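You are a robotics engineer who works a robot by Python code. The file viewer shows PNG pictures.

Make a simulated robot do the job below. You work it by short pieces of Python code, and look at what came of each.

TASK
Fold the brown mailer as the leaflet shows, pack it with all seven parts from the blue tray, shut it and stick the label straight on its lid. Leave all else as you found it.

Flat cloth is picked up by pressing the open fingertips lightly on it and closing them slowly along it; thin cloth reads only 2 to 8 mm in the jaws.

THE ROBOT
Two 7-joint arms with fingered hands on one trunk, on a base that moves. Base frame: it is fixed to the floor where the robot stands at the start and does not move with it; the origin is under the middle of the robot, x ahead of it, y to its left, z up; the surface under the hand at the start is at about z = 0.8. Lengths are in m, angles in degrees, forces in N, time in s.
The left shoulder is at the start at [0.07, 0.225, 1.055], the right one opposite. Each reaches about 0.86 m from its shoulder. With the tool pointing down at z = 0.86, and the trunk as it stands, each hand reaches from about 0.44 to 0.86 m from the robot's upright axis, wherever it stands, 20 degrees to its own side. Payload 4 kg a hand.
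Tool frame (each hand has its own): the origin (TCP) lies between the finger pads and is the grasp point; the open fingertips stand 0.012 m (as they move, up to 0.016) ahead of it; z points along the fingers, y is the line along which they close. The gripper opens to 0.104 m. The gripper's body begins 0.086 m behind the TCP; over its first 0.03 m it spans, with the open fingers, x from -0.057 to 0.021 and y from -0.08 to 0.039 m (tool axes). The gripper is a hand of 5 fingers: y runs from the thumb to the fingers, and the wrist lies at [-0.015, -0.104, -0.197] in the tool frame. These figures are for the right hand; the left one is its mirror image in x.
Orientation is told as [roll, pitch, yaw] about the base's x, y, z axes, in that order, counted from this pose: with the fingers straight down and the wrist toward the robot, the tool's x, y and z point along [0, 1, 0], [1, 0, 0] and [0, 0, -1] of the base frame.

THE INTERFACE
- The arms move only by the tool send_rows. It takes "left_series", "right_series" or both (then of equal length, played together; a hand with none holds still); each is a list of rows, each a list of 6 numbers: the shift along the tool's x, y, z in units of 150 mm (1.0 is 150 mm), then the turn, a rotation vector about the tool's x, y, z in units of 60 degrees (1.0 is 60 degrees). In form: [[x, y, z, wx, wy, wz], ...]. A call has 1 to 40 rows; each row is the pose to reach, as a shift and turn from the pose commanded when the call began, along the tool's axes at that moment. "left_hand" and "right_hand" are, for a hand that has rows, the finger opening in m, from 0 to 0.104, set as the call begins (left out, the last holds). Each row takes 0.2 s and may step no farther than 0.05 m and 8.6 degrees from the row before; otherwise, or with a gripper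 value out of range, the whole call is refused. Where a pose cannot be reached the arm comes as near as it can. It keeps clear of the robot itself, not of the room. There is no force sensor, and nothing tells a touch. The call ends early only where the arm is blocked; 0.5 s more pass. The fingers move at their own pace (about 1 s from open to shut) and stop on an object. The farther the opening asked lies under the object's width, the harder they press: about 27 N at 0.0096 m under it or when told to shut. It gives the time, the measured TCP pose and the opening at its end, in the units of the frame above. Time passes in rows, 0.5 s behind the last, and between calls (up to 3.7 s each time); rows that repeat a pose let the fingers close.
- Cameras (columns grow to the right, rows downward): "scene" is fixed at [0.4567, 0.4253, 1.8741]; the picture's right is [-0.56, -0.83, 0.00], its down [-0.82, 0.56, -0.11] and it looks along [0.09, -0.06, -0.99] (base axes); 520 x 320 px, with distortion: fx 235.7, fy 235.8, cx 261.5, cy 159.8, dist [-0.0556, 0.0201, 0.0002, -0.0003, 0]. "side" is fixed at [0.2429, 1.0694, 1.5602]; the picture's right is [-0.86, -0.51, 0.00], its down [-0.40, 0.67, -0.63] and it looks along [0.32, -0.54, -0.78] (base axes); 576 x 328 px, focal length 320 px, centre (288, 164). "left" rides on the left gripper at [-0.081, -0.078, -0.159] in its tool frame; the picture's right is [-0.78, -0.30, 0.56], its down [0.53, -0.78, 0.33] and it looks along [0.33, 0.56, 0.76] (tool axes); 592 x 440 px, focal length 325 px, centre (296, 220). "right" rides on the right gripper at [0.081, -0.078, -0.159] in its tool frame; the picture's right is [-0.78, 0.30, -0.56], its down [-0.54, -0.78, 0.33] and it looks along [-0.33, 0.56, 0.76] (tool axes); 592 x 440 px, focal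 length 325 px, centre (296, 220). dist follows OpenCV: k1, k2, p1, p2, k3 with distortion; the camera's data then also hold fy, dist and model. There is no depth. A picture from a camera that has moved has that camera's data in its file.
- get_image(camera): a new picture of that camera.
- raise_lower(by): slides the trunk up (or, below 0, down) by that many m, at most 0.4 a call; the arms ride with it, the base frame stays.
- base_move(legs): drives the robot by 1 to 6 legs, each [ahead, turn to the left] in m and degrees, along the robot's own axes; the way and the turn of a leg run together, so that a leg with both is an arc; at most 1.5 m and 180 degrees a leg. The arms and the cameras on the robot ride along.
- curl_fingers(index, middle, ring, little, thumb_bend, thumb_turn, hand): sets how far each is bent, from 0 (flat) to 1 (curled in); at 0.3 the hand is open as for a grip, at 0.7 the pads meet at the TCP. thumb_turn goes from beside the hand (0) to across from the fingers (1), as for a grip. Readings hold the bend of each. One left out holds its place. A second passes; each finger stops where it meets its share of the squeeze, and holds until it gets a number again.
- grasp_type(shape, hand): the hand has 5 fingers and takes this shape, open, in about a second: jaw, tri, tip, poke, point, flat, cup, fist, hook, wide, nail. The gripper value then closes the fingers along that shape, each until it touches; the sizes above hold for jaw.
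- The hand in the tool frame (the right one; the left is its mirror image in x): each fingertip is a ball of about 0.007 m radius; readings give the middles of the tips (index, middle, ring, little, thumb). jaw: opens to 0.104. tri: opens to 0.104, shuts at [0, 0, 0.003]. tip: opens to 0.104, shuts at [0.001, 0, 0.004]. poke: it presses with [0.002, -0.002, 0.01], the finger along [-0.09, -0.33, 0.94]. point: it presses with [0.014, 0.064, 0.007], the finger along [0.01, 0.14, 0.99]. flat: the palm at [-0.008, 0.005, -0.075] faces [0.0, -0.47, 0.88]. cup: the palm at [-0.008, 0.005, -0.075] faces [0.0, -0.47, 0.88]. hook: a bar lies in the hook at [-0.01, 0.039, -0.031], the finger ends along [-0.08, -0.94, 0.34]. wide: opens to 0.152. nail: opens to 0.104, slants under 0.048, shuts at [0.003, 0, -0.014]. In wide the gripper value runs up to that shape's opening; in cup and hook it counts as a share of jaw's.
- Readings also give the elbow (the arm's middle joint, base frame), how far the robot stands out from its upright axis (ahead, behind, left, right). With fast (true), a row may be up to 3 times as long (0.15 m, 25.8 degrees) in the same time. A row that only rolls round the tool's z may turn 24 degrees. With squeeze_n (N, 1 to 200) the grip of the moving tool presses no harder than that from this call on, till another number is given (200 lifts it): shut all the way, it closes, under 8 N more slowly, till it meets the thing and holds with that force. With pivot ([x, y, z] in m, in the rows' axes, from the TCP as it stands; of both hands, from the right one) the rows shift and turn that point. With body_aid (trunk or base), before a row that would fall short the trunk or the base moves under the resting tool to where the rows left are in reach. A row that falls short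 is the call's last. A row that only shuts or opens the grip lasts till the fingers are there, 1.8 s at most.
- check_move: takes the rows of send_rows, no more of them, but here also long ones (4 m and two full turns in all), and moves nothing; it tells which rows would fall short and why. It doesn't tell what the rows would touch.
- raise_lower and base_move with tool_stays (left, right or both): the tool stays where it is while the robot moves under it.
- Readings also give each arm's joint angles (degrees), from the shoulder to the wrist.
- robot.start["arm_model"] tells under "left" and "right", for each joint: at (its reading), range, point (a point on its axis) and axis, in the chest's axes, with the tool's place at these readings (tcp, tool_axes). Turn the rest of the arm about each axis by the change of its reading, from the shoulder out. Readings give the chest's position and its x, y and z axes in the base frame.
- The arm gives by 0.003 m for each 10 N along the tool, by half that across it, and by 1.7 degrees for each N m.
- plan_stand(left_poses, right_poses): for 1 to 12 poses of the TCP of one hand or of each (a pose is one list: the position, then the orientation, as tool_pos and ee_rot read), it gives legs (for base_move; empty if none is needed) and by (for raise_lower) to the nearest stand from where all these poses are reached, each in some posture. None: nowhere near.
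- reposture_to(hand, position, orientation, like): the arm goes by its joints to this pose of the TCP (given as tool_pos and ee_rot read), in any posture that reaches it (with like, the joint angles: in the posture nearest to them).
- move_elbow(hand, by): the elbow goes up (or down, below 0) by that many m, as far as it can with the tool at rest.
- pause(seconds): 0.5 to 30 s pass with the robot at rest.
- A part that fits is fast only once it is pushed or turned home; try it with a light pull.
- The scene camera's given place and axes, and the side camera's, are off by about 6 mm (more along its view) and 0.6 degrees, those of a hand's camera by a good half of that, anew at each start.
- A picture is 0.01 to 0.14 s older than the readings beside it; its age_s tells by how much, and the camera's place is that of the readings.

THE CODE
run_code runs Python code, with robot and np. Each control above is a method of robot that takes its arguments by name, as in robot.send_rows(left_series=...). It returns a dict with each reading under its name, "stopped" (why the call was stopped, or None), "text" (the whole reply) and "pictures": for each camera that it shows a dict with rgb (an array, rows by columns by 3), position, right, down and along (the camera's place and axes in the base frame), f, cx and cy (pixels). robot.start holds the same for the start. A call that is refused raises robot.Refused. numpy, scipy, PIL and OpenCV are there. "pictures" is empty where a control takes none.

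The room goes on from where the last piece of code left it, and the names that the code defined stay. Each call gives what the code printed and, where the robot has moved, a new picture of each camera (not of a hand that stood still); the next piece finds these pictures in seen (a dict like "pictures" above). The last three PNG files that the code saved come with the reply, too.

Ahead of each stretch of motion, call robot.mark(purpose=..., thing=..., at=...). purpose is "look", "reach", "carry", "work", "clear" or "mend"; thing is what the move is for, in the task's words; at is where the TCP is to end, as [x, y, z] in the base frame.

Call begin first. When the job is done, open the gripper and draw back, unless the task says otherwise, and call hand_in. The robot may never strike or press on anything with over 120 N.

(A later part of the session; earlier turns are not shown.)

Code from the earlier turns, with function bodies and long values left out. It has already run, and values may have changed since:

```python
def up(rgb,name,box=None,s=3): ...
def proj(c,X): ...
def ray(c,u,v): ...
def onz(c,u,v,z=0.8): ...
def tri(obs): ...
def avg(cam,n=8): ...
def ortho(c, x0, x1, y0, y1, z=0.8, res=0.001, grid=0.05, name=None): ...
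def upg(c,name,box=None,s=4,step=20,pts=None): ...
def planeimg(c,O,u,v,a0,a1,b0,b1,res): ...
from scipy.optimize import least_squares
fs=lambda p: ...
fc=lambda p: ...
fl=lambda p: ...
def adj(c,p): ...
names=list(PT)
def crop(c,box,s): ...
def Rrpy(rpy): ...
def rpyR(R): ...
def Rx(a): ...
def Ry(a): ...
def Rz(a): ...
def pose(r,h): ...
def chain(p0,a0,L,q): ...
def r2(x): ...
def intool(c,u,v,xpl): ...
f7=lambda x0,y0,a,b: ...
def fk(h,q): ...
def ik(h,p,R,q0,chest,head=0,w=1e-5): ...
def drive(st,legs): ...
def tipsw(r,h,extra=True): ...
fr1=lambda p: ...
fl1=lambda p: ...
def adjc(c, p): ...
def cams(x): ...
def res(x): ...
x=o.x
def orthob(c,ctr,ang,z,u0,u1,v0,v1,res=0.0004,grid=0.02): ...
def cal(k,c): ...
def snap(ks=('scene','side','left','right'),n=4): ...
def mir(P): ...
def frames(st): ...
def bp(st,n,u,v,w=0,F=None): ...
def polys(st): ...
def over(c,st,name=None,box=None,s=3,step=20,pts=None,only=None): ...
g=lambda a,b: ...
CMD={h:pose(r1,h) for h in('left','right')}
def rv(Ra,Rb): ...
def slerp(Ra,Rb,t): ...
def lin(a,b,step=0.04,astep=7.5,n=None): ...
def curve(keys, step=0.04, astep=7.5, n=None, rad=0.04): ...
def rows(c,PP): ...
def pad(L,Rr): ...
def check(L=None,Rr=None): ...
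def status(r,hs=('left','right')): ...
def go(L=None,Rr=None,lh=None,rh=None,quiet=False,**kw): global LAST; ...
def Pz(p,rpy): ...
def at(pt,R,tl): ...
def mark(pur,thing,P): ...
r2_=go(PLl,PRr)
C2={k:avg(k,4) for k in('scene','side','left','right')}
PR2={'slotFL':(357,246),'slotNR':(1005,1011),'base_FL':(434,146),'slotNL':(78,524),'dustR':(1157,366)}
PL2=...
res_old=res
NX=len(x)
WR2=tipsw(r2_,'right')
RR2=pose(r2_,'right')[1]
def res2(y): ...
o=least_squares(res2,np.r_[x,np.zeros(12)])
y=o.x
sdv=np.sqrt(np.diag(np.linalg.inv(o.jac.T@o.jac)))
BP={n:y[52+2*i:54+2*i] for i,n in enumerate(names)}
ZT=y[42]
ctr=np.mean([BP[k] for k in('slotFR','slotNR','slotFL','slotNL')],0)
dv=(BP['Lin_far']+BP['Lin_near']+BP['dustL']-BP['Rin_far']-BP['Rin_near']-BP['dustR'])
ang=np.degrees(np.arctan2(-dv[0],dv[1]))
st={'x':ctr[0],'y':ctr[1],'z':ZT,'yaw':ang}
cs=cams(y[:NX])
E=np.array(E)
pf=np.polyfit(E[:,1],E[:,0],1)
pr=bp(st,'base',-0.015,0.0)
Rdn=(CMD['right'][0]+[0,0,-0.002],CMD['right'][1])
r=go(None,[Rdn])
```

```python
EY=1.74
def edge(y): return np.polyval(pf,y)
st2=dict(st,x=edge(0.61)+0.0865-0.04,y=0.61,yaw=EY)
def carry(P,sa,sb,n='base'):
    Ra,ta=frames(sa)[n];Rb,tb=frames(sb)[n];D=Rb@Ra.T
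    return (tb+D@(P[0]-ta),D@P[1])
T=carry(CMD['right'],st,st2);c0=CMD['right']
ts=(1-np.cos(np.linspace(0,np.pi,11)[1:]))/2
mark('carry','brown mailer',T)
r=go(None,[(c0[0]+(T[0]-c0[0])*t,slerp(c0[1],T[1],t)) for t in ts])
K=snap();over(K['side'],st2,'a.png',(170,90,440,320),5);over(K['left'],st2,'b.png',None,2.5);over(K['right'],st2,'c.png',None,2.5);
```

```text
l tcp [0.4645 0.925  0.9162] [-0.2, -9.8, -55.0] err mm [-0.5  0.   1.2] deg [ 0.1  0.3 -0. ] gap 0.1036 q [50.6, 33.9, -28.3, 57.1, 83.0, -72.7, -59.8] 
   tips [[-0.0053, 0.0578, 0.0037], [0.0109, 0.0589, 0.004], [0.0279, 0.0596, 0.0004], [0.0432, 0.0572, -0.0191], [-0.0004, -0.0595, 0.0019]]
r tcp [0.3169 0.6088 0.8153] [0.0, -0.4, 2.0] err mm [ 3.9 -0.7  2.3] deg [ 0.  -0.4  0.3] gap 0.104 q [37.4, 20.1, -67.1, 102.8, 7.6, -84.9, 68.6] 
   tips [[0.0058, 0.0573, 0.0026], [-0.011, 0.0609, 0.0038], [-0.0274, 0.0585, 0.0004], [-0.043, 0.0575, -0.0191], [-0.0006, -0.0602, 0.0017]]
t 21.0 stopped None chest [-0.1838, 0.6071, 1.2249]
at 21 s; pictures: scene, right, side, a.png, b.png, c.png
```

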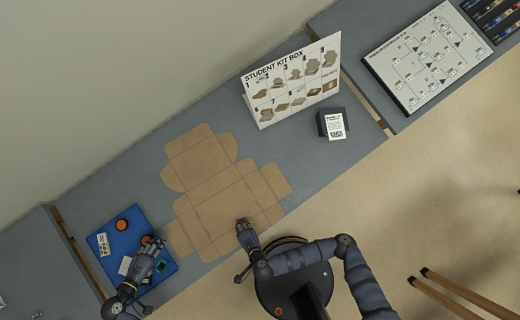

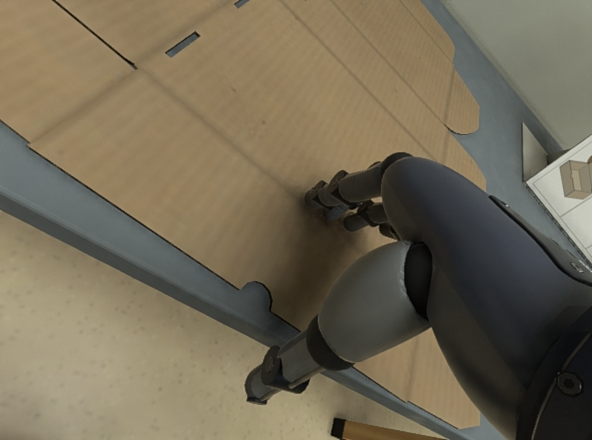

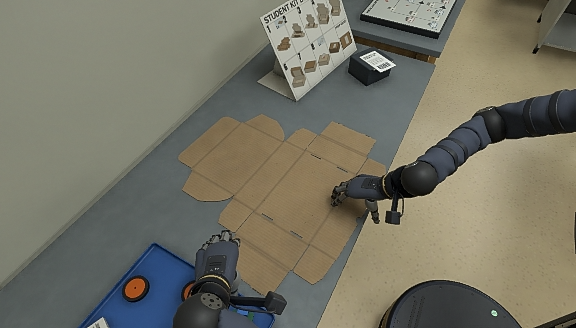

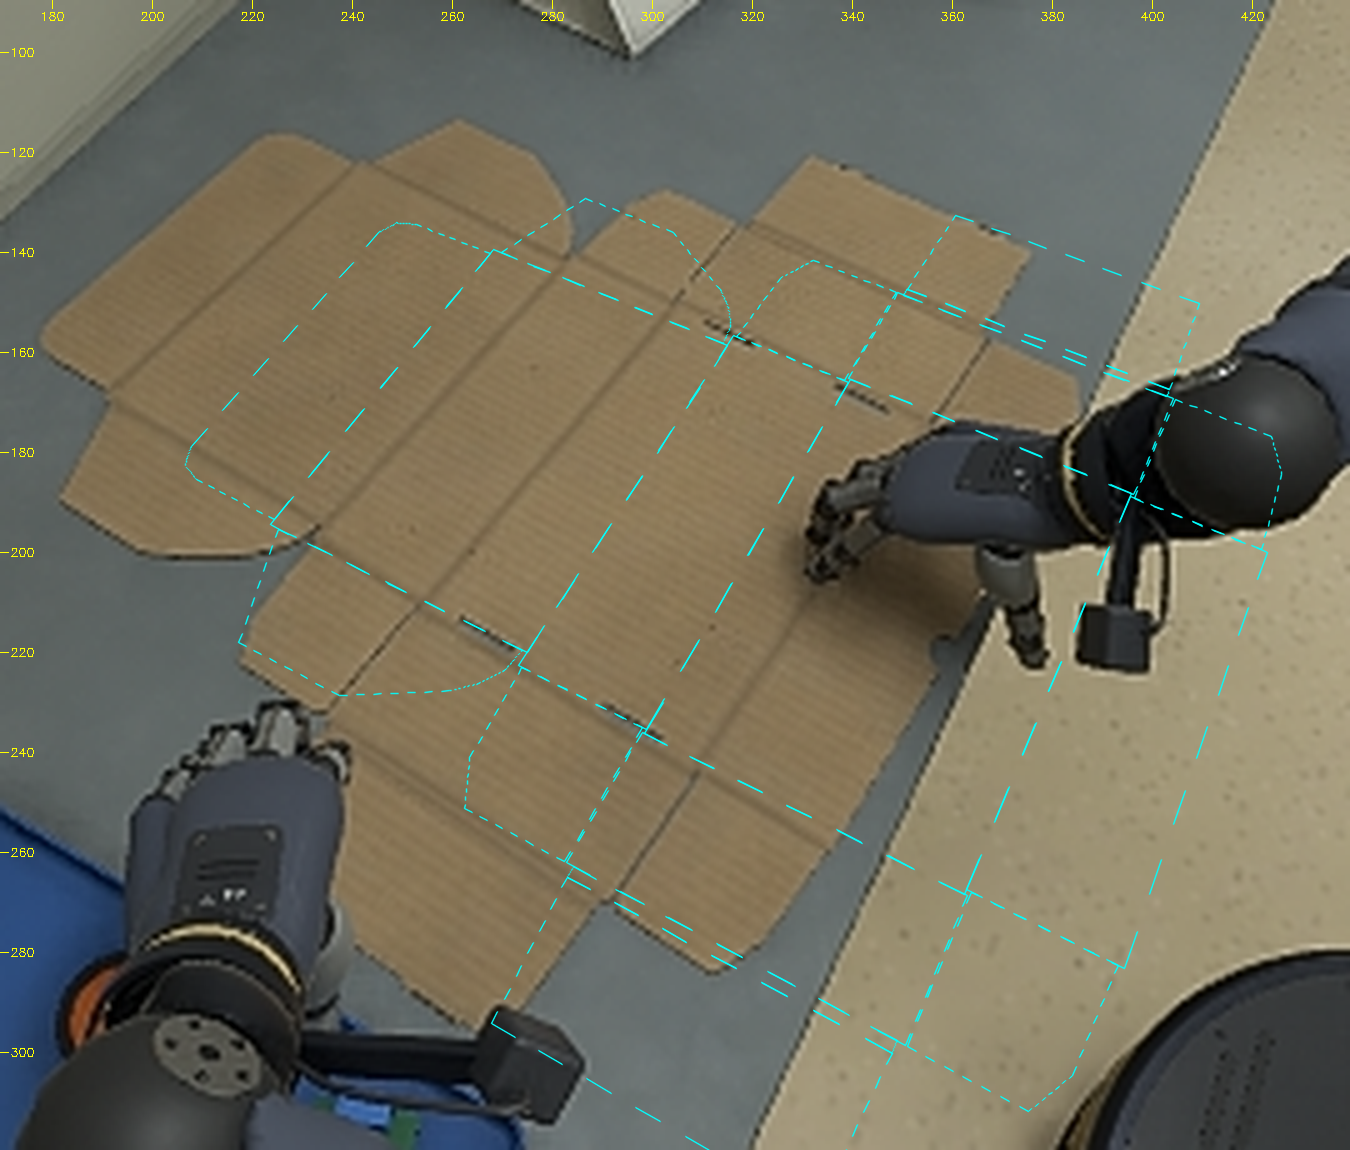

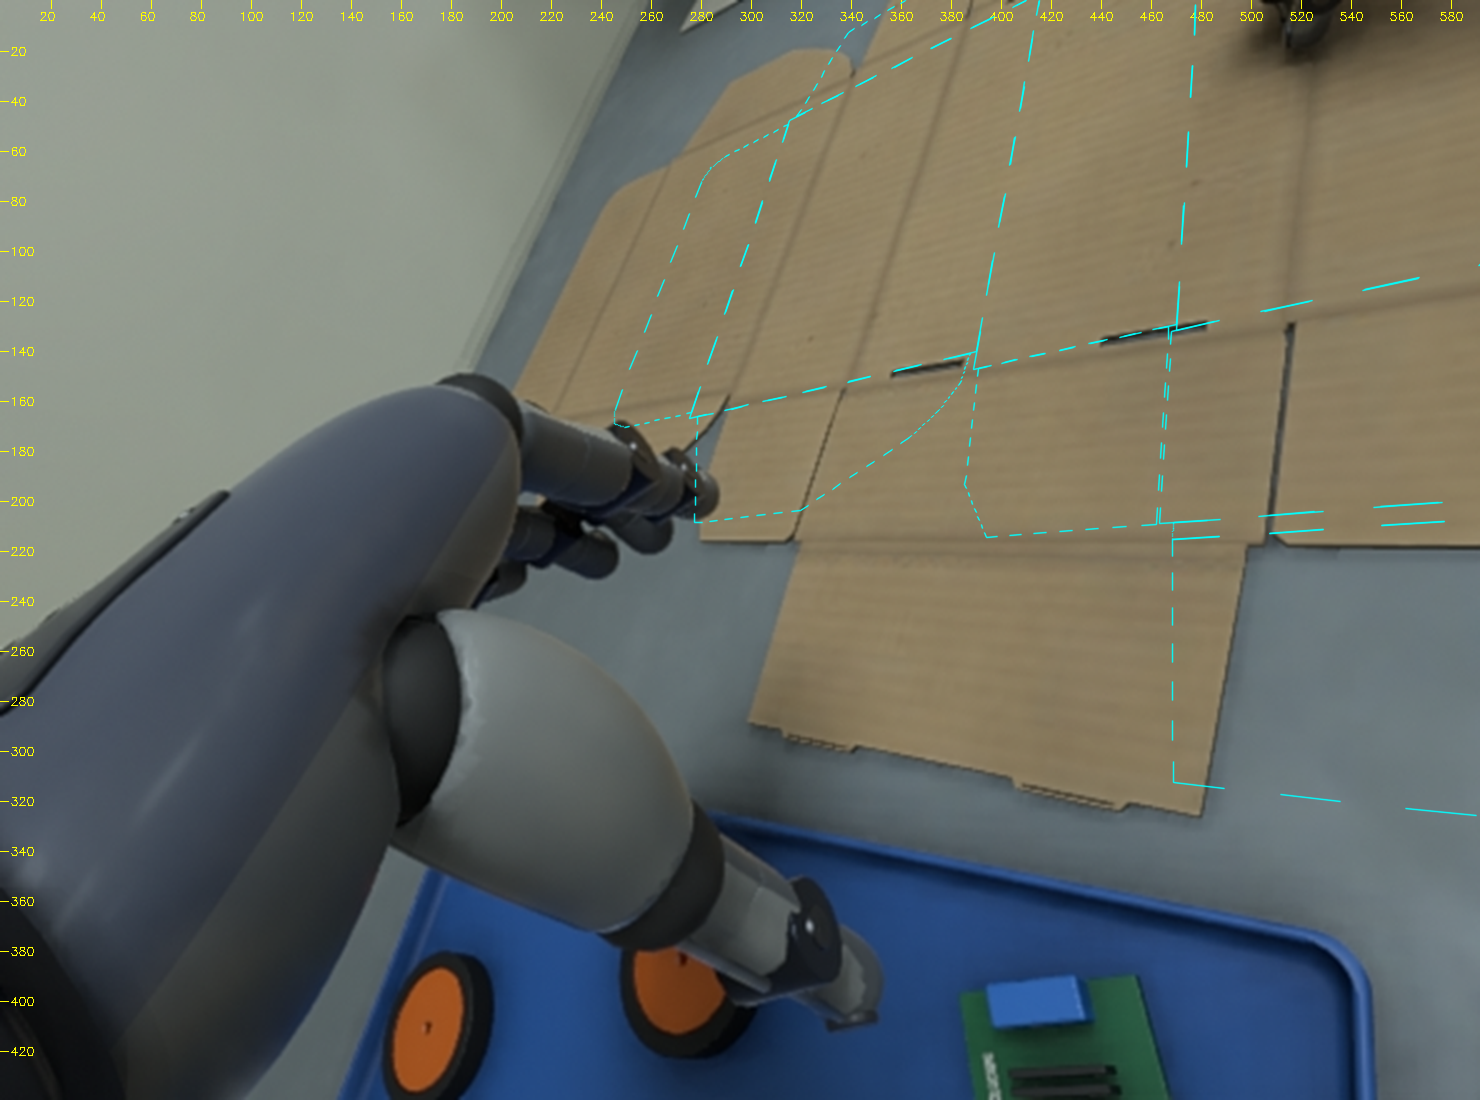

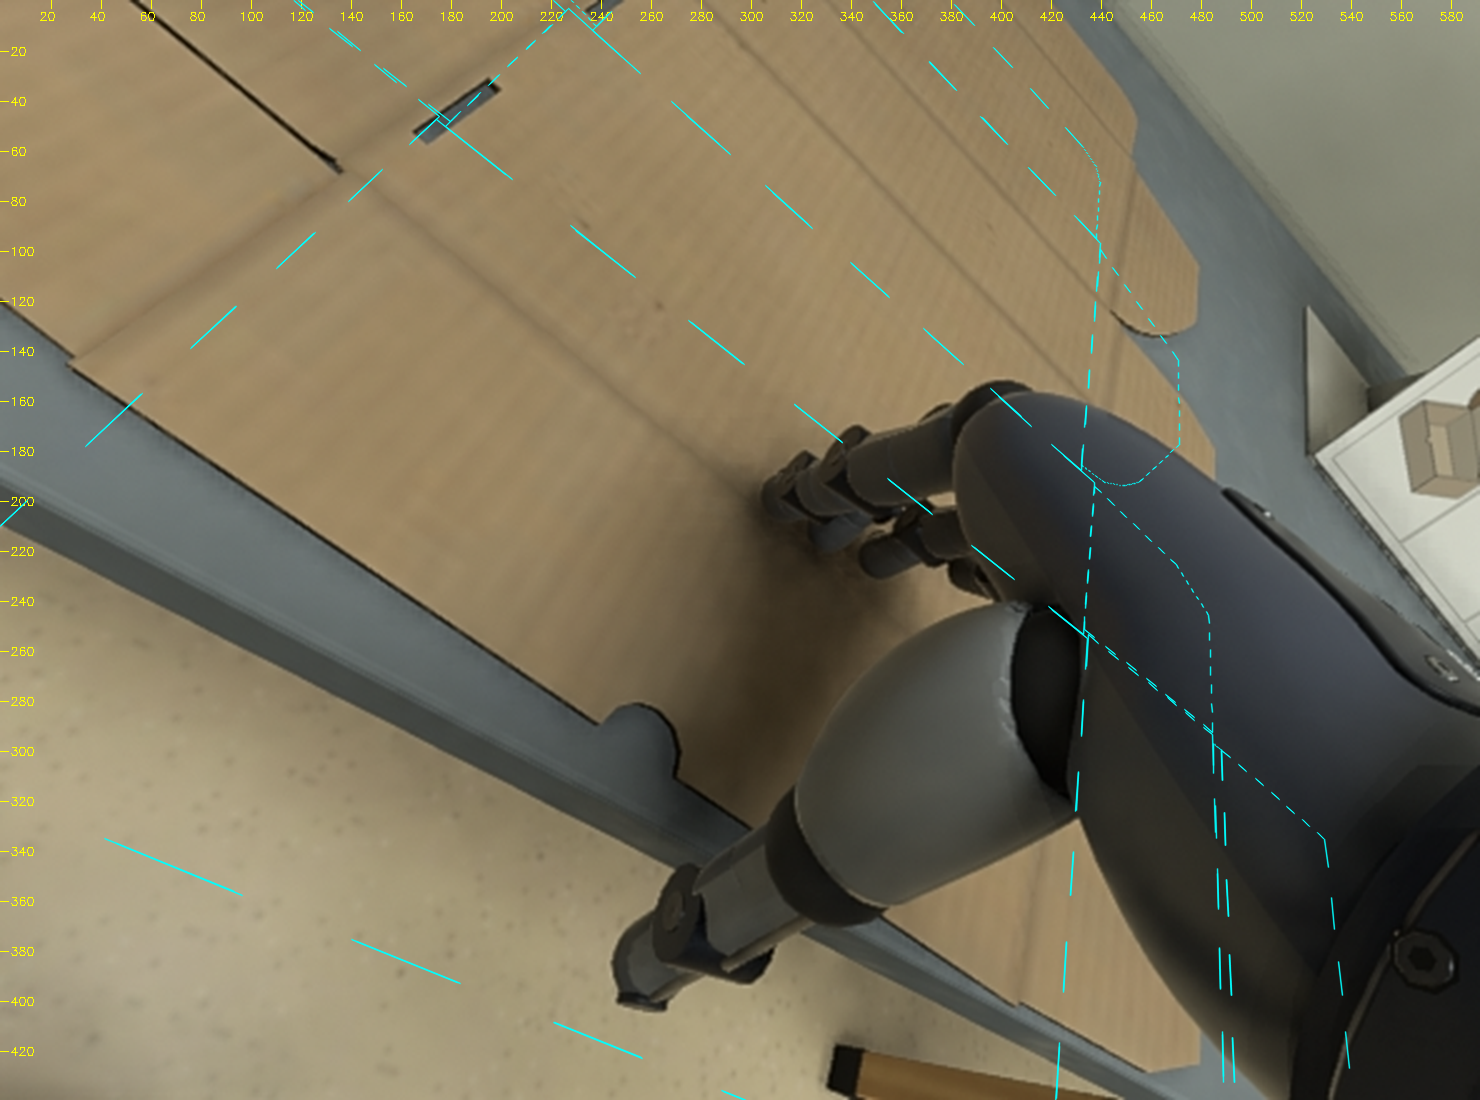

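```python
MID={'right':np.array([-0.0106,0.0589,0.0039]),'left':np.array([0.0109,0.0589,0.004])}
def hook(h,s,u,z):
    sg=1 if h=='left' else -1
    p=bp(s,'base',u,sg*0.252);p[2]=z
    return at(p,Rrpy([0,8,s['yaw']]),MID[h])
ZH={'left':0.8070,'right':0.8078}
PP={}
for h in('left','right'):
    c=CMD[h];T=hook(h,st,0.098,ZH[h]);Tm=hook(h,st,0.102,0.825);Th=hook(h,st,0.10,0.865)
    keys=[c,(c[0]+[0.01,-0.01,0.05],c[1]),Th,Tm] if h=='right' else [c,Th,Tm]
    PP[h]=curve(keys,n=11)+lin(Tm,T,n=3)
check(PP['left'],PP['right'])
mark('mend','brown mailer',PP['right'][-1])
r=go(PP['left'],PP['right'])
```

```text
14 rows: every row is in reach
left fingertips at the last pose, as now bent (base frame): [[0.567, 0.843, 0.809], [0.569, 0.859, 0.808], [0.571, 0.876, 0.811], [0.572, 0.891, 0.83], [0.452, 0.855, 0.826]]
right fingertips at the last pose, as now bent (base frame): [[0.545, 0.375, 0.808], [0.546, 0.358, 0.807], [0.545, 0.341, 0.811], [0.545, 0.326, 0.83], [0.428, 0.375, 0.825]]
l tcp [0.5105 0.8529 0.8197] [-0.2, 8.0, -3.3] err mm [-0.7 -0.4  0.5] deg [-0.2  0.  -0.3] gap 0.1036 q [53.2, 17.2, -42.0, 49.9, 36.1, -61.3, 12.6] 
   tips [[-0.0053, 0.0578, 0.0037], [0.0109, 0.0589, 0.004], [0.0279, 0.0596, 0.0004], [0.0432, 0.0572, -0.0191], [-0.0004, -0.0595, 0.0019]]
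r tcp [0.4867 0.37   0.8194] [0.2, 7.6, -2.8] err mm [ 0.9 -1.4 -0.5] deg [ 0.2 -0.4  0.2] gap 0.104 q [48.4, 33.4, -50.8, 69.2, 38.5, -63.7, 33.9] 
   tips [[0.0058, 0.0573, 0.0026], [-0.0112, 0.0592, 0.0039], [-0.0274, 0.0585, 0.0004], [-0.043, 0.0575, -0.0191], [-0.0006, -0.0602, 0.0017]]
t 24.3 stopped None chest [-0.1846, 0.6068, 1.2263]
at 24 s; pictures: scene, right, left, side
```

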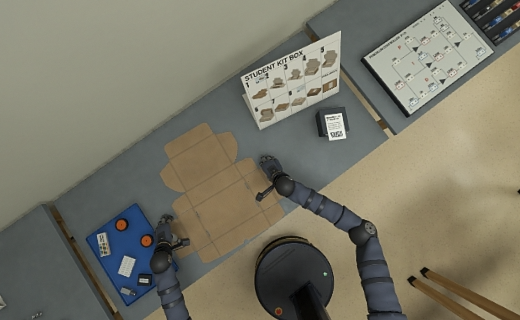

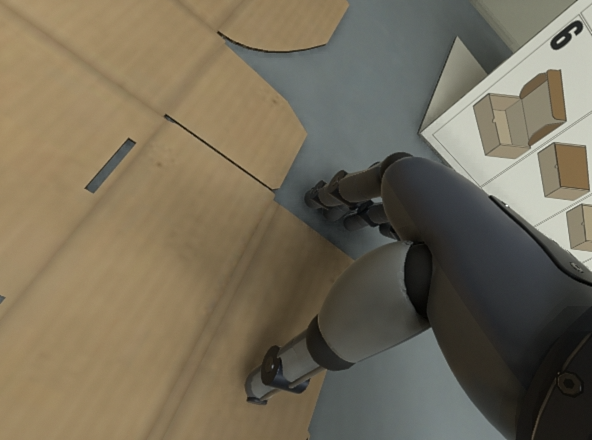

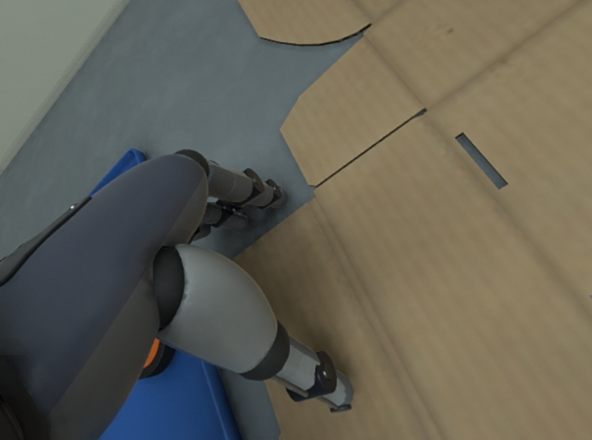

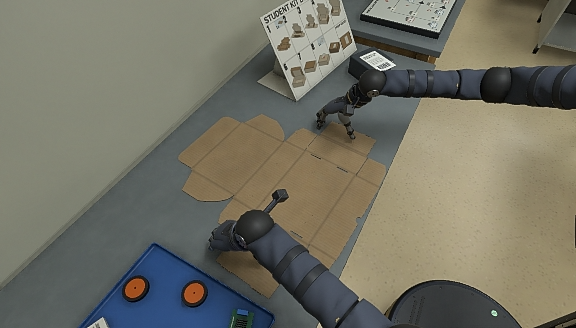

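```python
ZH={'left':0.8052,'right':0.8068}
def mixst(a,b,t): return {k:a.get(k,0)+(b.get(k,0)-a.get(k,0))*t for k in set(a)|set(b)}
PP={h:[hook(h,st,0.098,ZH[h]),hook(h,st,0.091,ZH[h])]+[hook(h,mixst(st,st2,t),0.085,ZH[h]) for t in(0.02,0.1,0.2,0.3)] for h in('left','right')}
mark('carry','brown mailer',PP['right'][-1])
r=go(PP['left'],PP['right'])
K=snap();over(K['left'],mixst(st,st2,0.3),'b.png',None,2);over(K['right'],mixst(st,st2,0.3),'c.png',None,2);
```

```text
l tcp [0.4539 0.8518 0.8189] [-0.1, 7.5, -1.8] err mm [ 0.6 -1.7  1.5] deg [-0.1 -0.5 -0.2] gap 0.1038 q [44.2, 25.9, -43.0, 71.8, 33.8, -67.2, 23.5] 
   tips [[-0.0059, 0.0595, 0.0029], [0.0107, 0.0597, 0.0042], [0.0279, 0.0596, 0.0004], [0.0432, 0.0572, -0.0191], [-0.0004, -0.0595, 0.0019]]
r tcp [0.4429 0.3705 0.8199] [0.0, 7.6, -1.2] err mm [ 3.  -0.7  1. ] deg [-0.  -0.4  0.4] gap 0.1041 q [42.9, 39.2, -50.1, 82.2, 37.3, -66.2, 38.5] 
   tips [[0.006, 0.0592, 0.003], [-0.0112, 0.0592, 0.0039], [-0.0274, 0.0585, 0.0004], [-0.043, 0.0575, -0.0191], [0.0005, -0.0592, 0.0024]]
t 26.0 stopped None chest [-0.1856, 0.6065, 1.224]
at 26 s; pictures: scene, right, left, side, b.png, c.png
```

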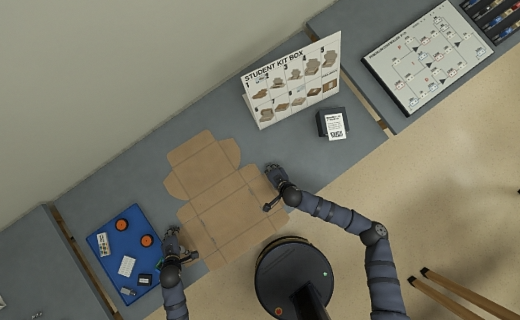

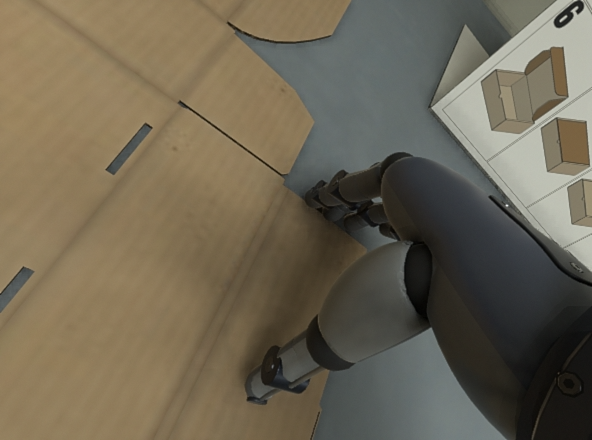

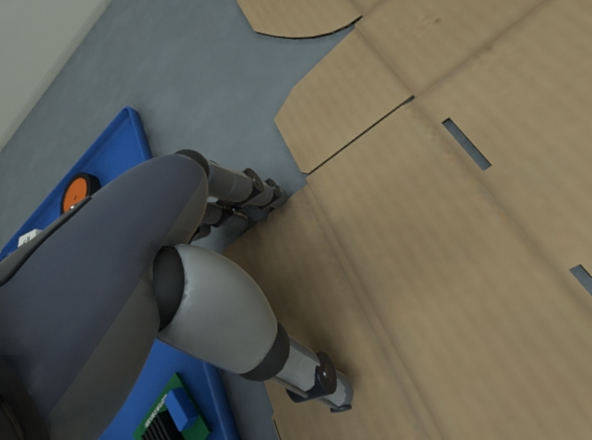

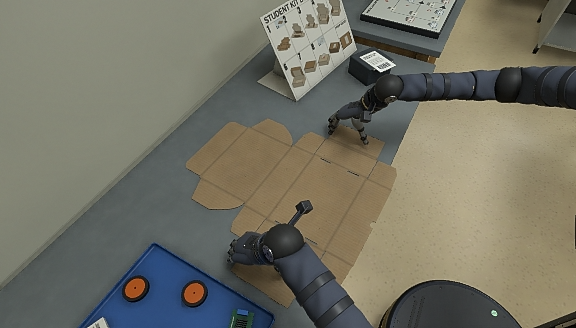

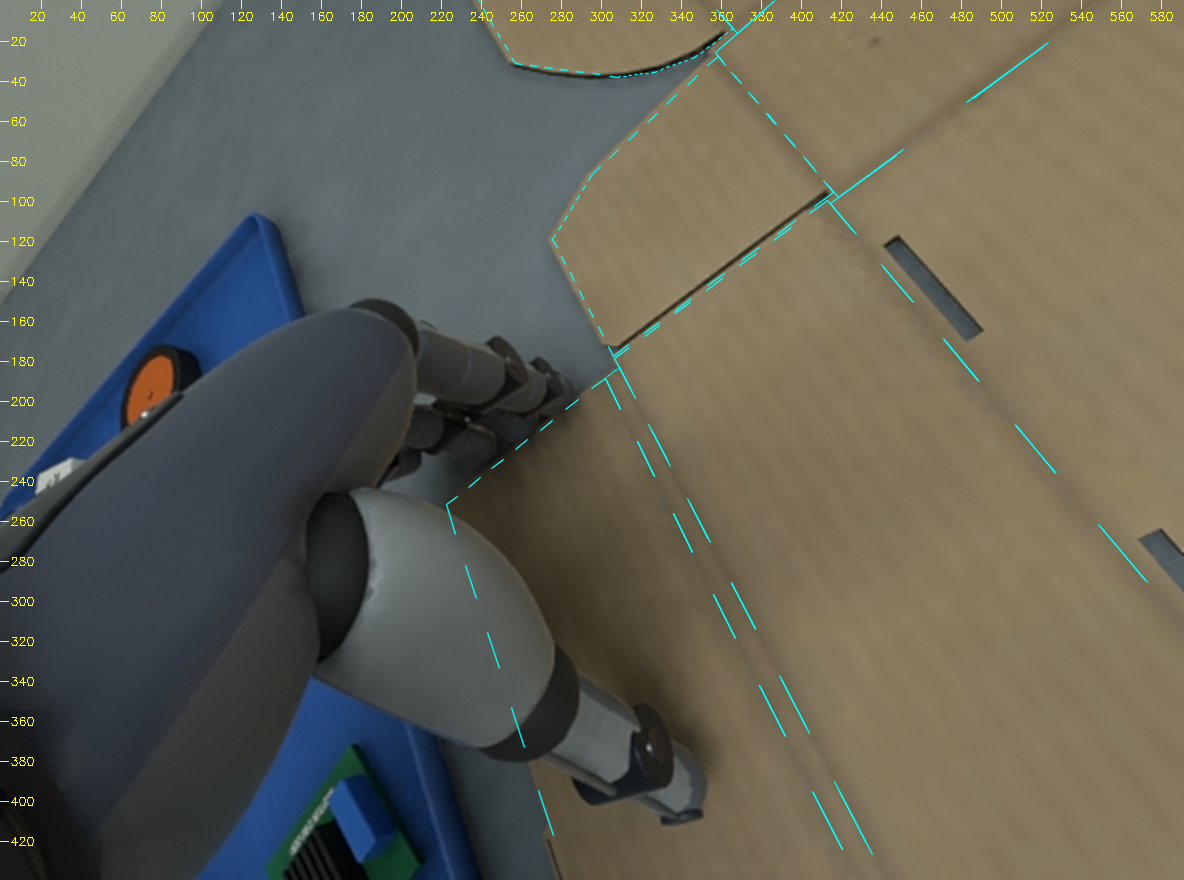

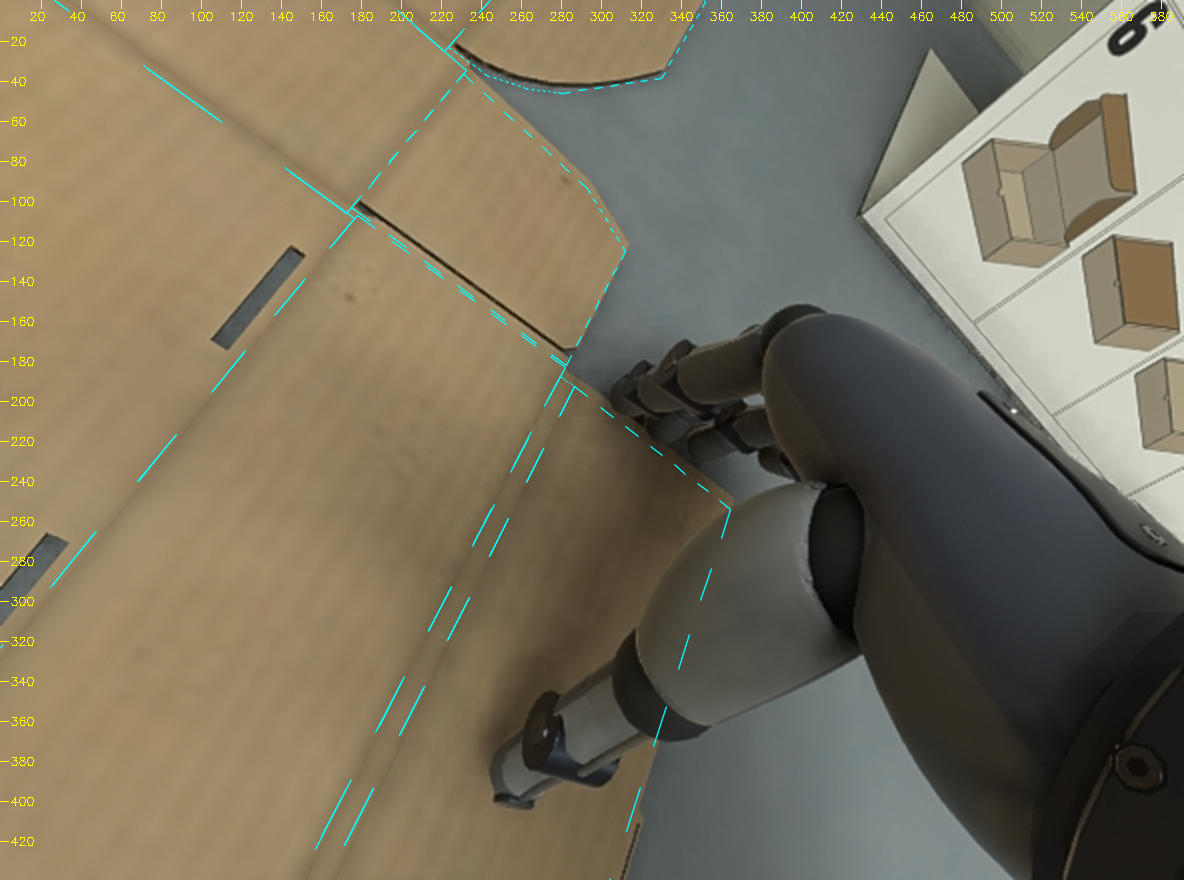

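```python
PP={h:[hook(h,mixst(st,st2,t),0.0825+(h=='left')*0.0008,ZH[h]) for t in(0.38,0.52,0.68,0.82,0.93,1.0)] for h in('left','right')}
mark('carry','brown mailer',PP['right'][-1])
r=go(PP['left'],PP['right'])
K=snap();over(K['side'],st2,'a.png',(170,90,460,328),5);over(K['left'],st2,'b.png',None,2.5);over(K['right'],st2,'c.png',None,2.5);
```

```text
l tcp [0.3445 0.8498 0.8193] [-0.1, 7.7, 1.5] err mm [-2.3 -2.   1.9] deg [-0.1 -0.3 -0.2] gap 0.1039 q [29.2, 36.9, -40.6, 100.2, 28.8, -75.3, 38.0] 
   tips [[-0.0059, 0.0595, 0.0029], [0.011, 0.059, 0.0036], [0.0279, 0.0596, 0.0004], [0.0432, 0.0572, -0.0191], [-0.0004, -0.0595, 0.0019]]
r tcp [0.3639 0.369  0.8195] [-0.3, 7.7, 2.1] err mm [ 3.3 -0.5  0.6] deg [-0.3 -0.3  0.4] gap 0.1041 q [34.5, 49.4, -50.5, 101.0, 36.2, -67.3, 45.0] 
   tips [[0.006, 0.0592, 0.003], [-0.0112, 0.0592, 0.0039], [-0.0274, 0.0585, 0.0004], [-0.043, 0.0575, -0.0191], [0.0005, -0.0592, 0.0024]]
t 27.7 stopped None chest [-0.1853, 0.6065, 1.2244]
at 28 s; pictures: scene, right, left, side, a.png, b.png, c.png
```

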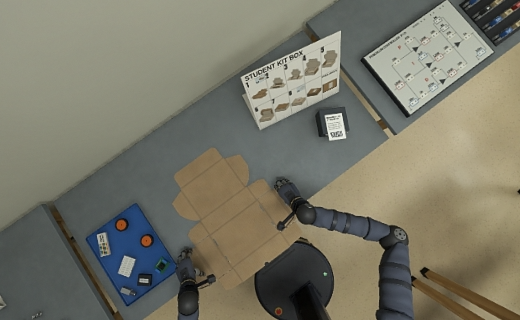

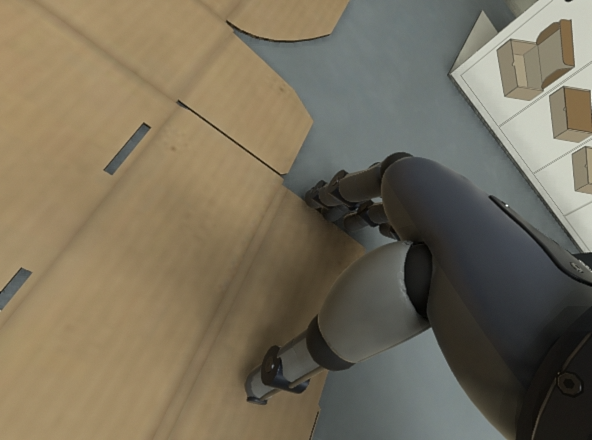

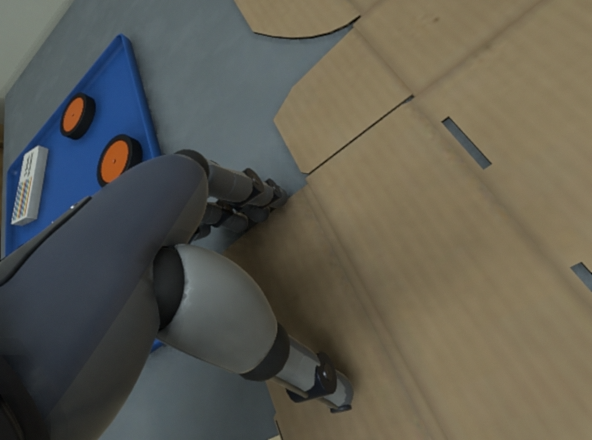

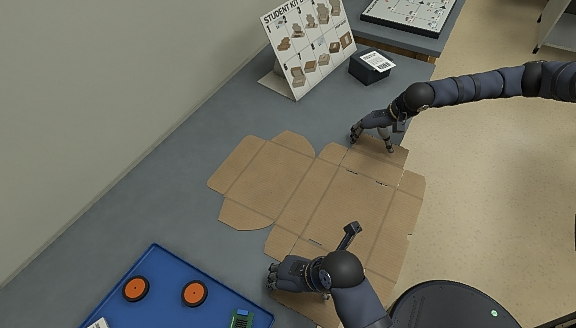

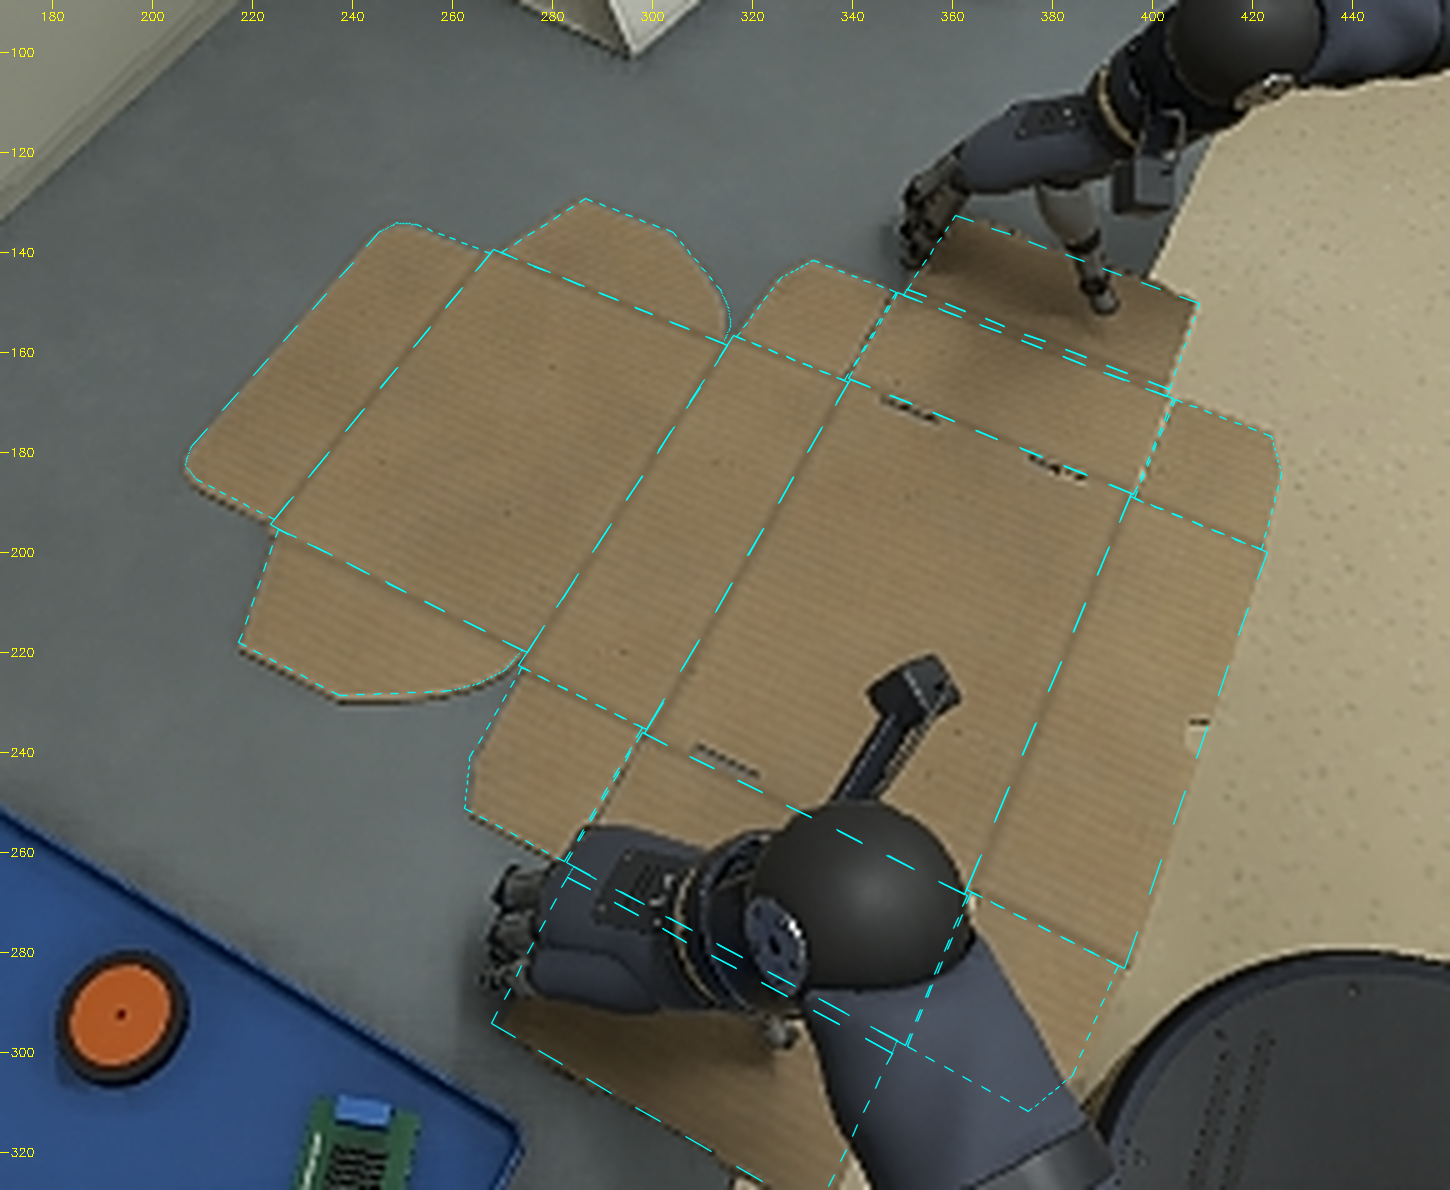

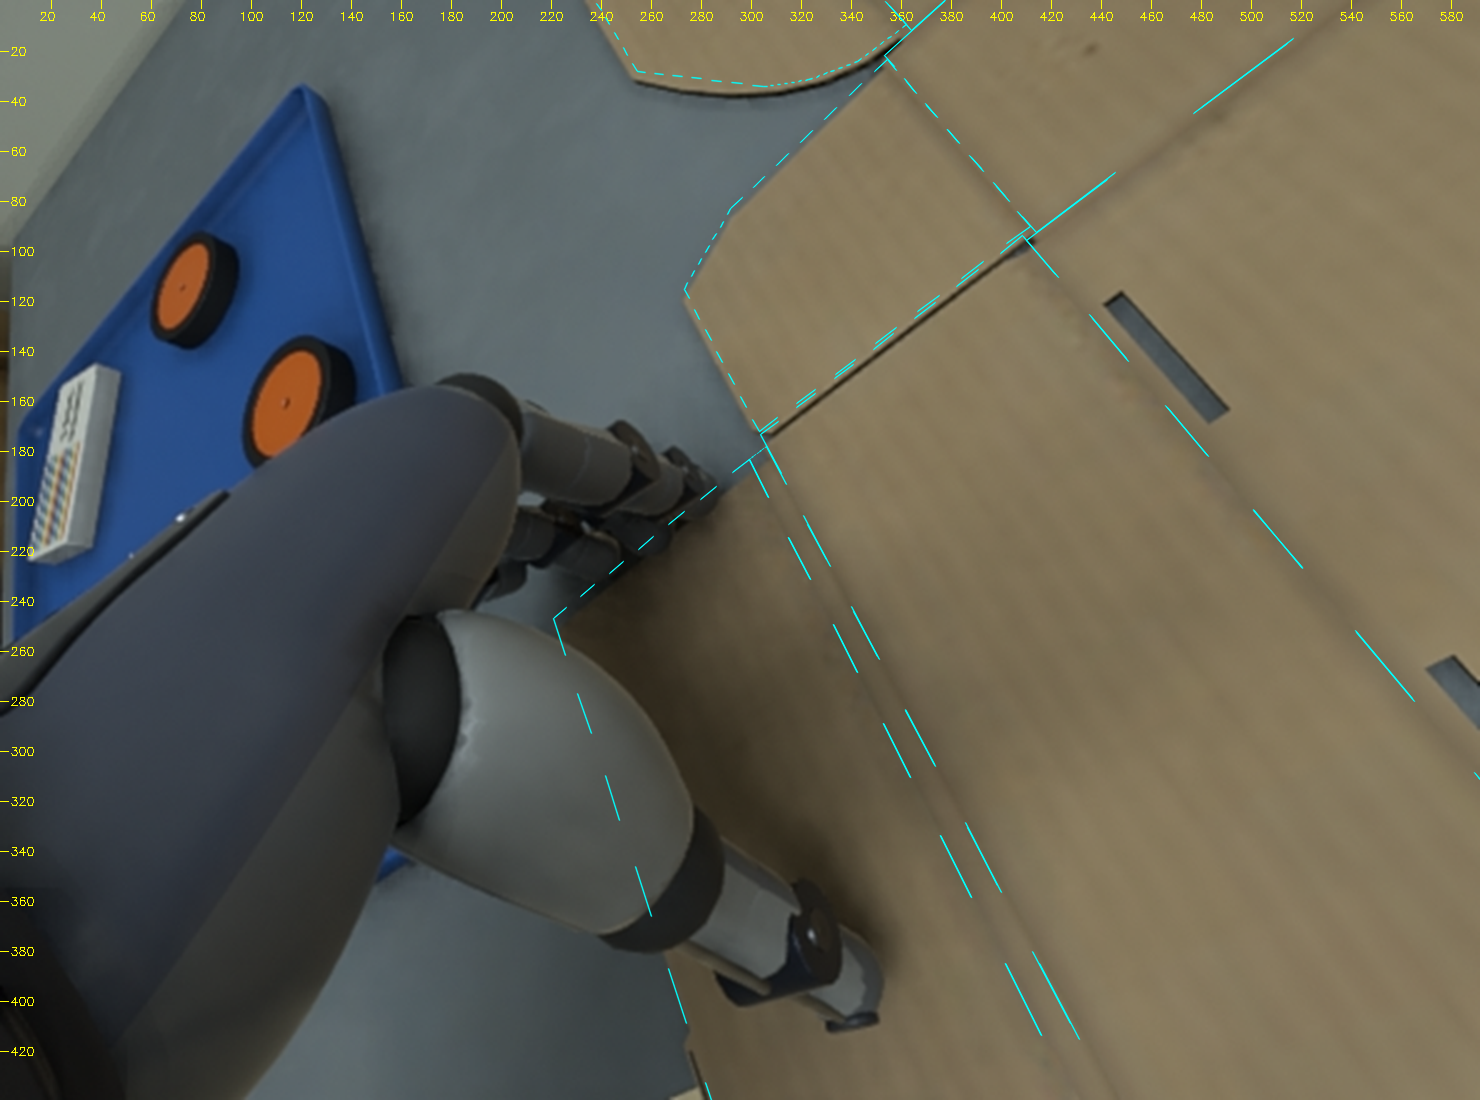

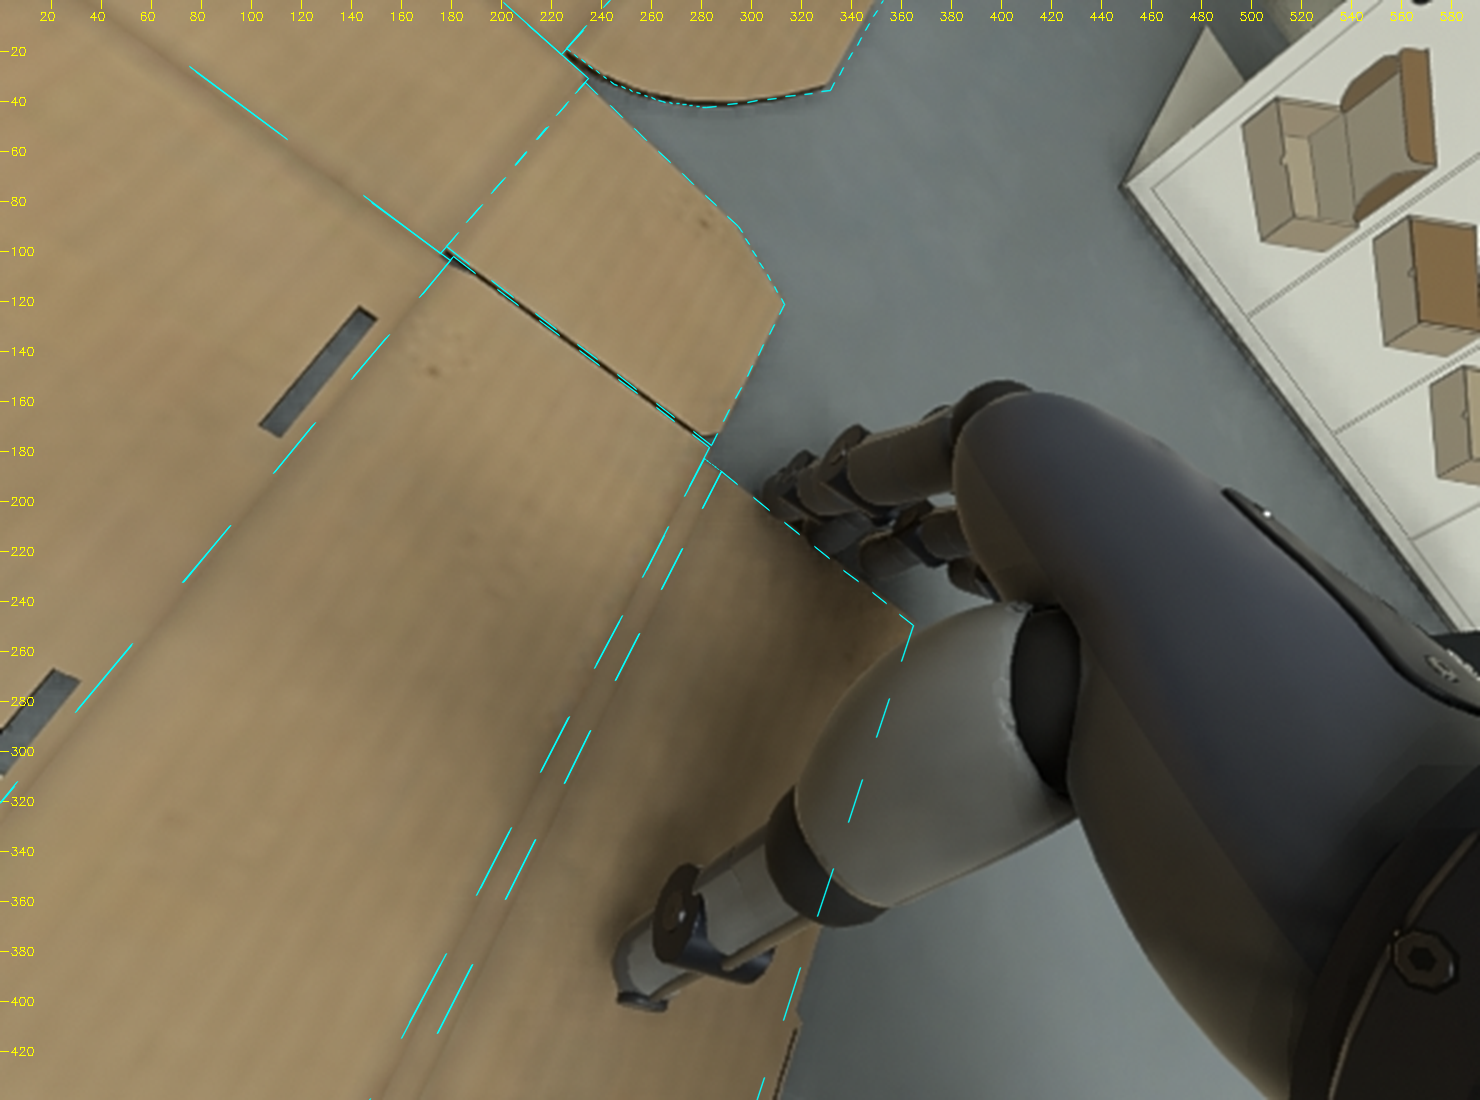

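```python
st=dict(st2,y=st2['y']+0.001,x=st2['x']-0.0005,yaw=EY+0.15,z=0.805)
pr=bp(st,'base',-0.0185,0.0)
Rdn=Pz([pr[0],pr[1],0.8160],[0,-1.0,EY]);Rm=Pz([pr[0],pr[1],0.835],[0,-1,EY])
c=CMD['right'];PRr=curve([c,(c[0]+[0.006,0,0.05],c[1]),Pz([pr[0],pr[1]-0.01,0.875],[0,0,EY]),Rm],n=10)+lin(Rm,Rdn,n=2)
c=CMD['left'];Lrd=Pz([0.45,0.93,0.915],[0,-10,-55])
PLl=curve([c,(c[0]+[0.008,0,0.06],c[1]),Lrd],n=12)
mark('reach','brown mailer',Rdn)
r=go(PLl,PRr)
r=robot.grasp_type(shape='point',hand='left');print(r['left_bend'],r['left_fingertips'])
```

```text
l tcp [0.4498 0.9287 0.9164] [0.0, -10.0, -55.1] err mm [-0.2 -1.3  1.4] deg [-0.  -0.  -0.1] gap 0.104 q [49.1, 38.1, -32.1, 61.9, 87.5, -70.2, -58.1] 
   tips [[-0.0059, 0.0595, 0.0029], [0.0116, 0.0591, 0.0039], [0.0279, 0.0596, 0.0004], [0.0432, 0.0572, -0.0191], [-0.0004, -0.0595, 0.0019]]
r tcp [0.3137 0.6084 0.8141] [0.1, -0.8, 1.7] err mm [ 4.1 -2.  -1.9] deg [ 0.1  0.2 -0. ] gap 0.1041 q [36.1, 19.9, -66.3, 103.3, 6.1, -85.0, 68.2] 
   tips [[0.006, 0.0592, 0.003], [-0.0112, 0.0592, 0.0039], [-0.0274, 0.0585, 0.0004], [-0.043, 0.0575, -0.0191], [-0.0002, -0.0604, 0.002]]
t 30.7 stopped None chest [-0.1854, 0.6081, 1.2253]
[0.28, 0.98, 0.98, 0.96, 1.0, 0.6] [[-0.0131, 0.0601, 0.0015], [0.0106, -0.0071, -0.0548], [0.0247, -0.0098, -0.0592], [0.0375, -0.0108, -0.0607], [-0.0176, 0.0333, -0.0268]]
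at 32 s; pictures: scene, right, left, side
```

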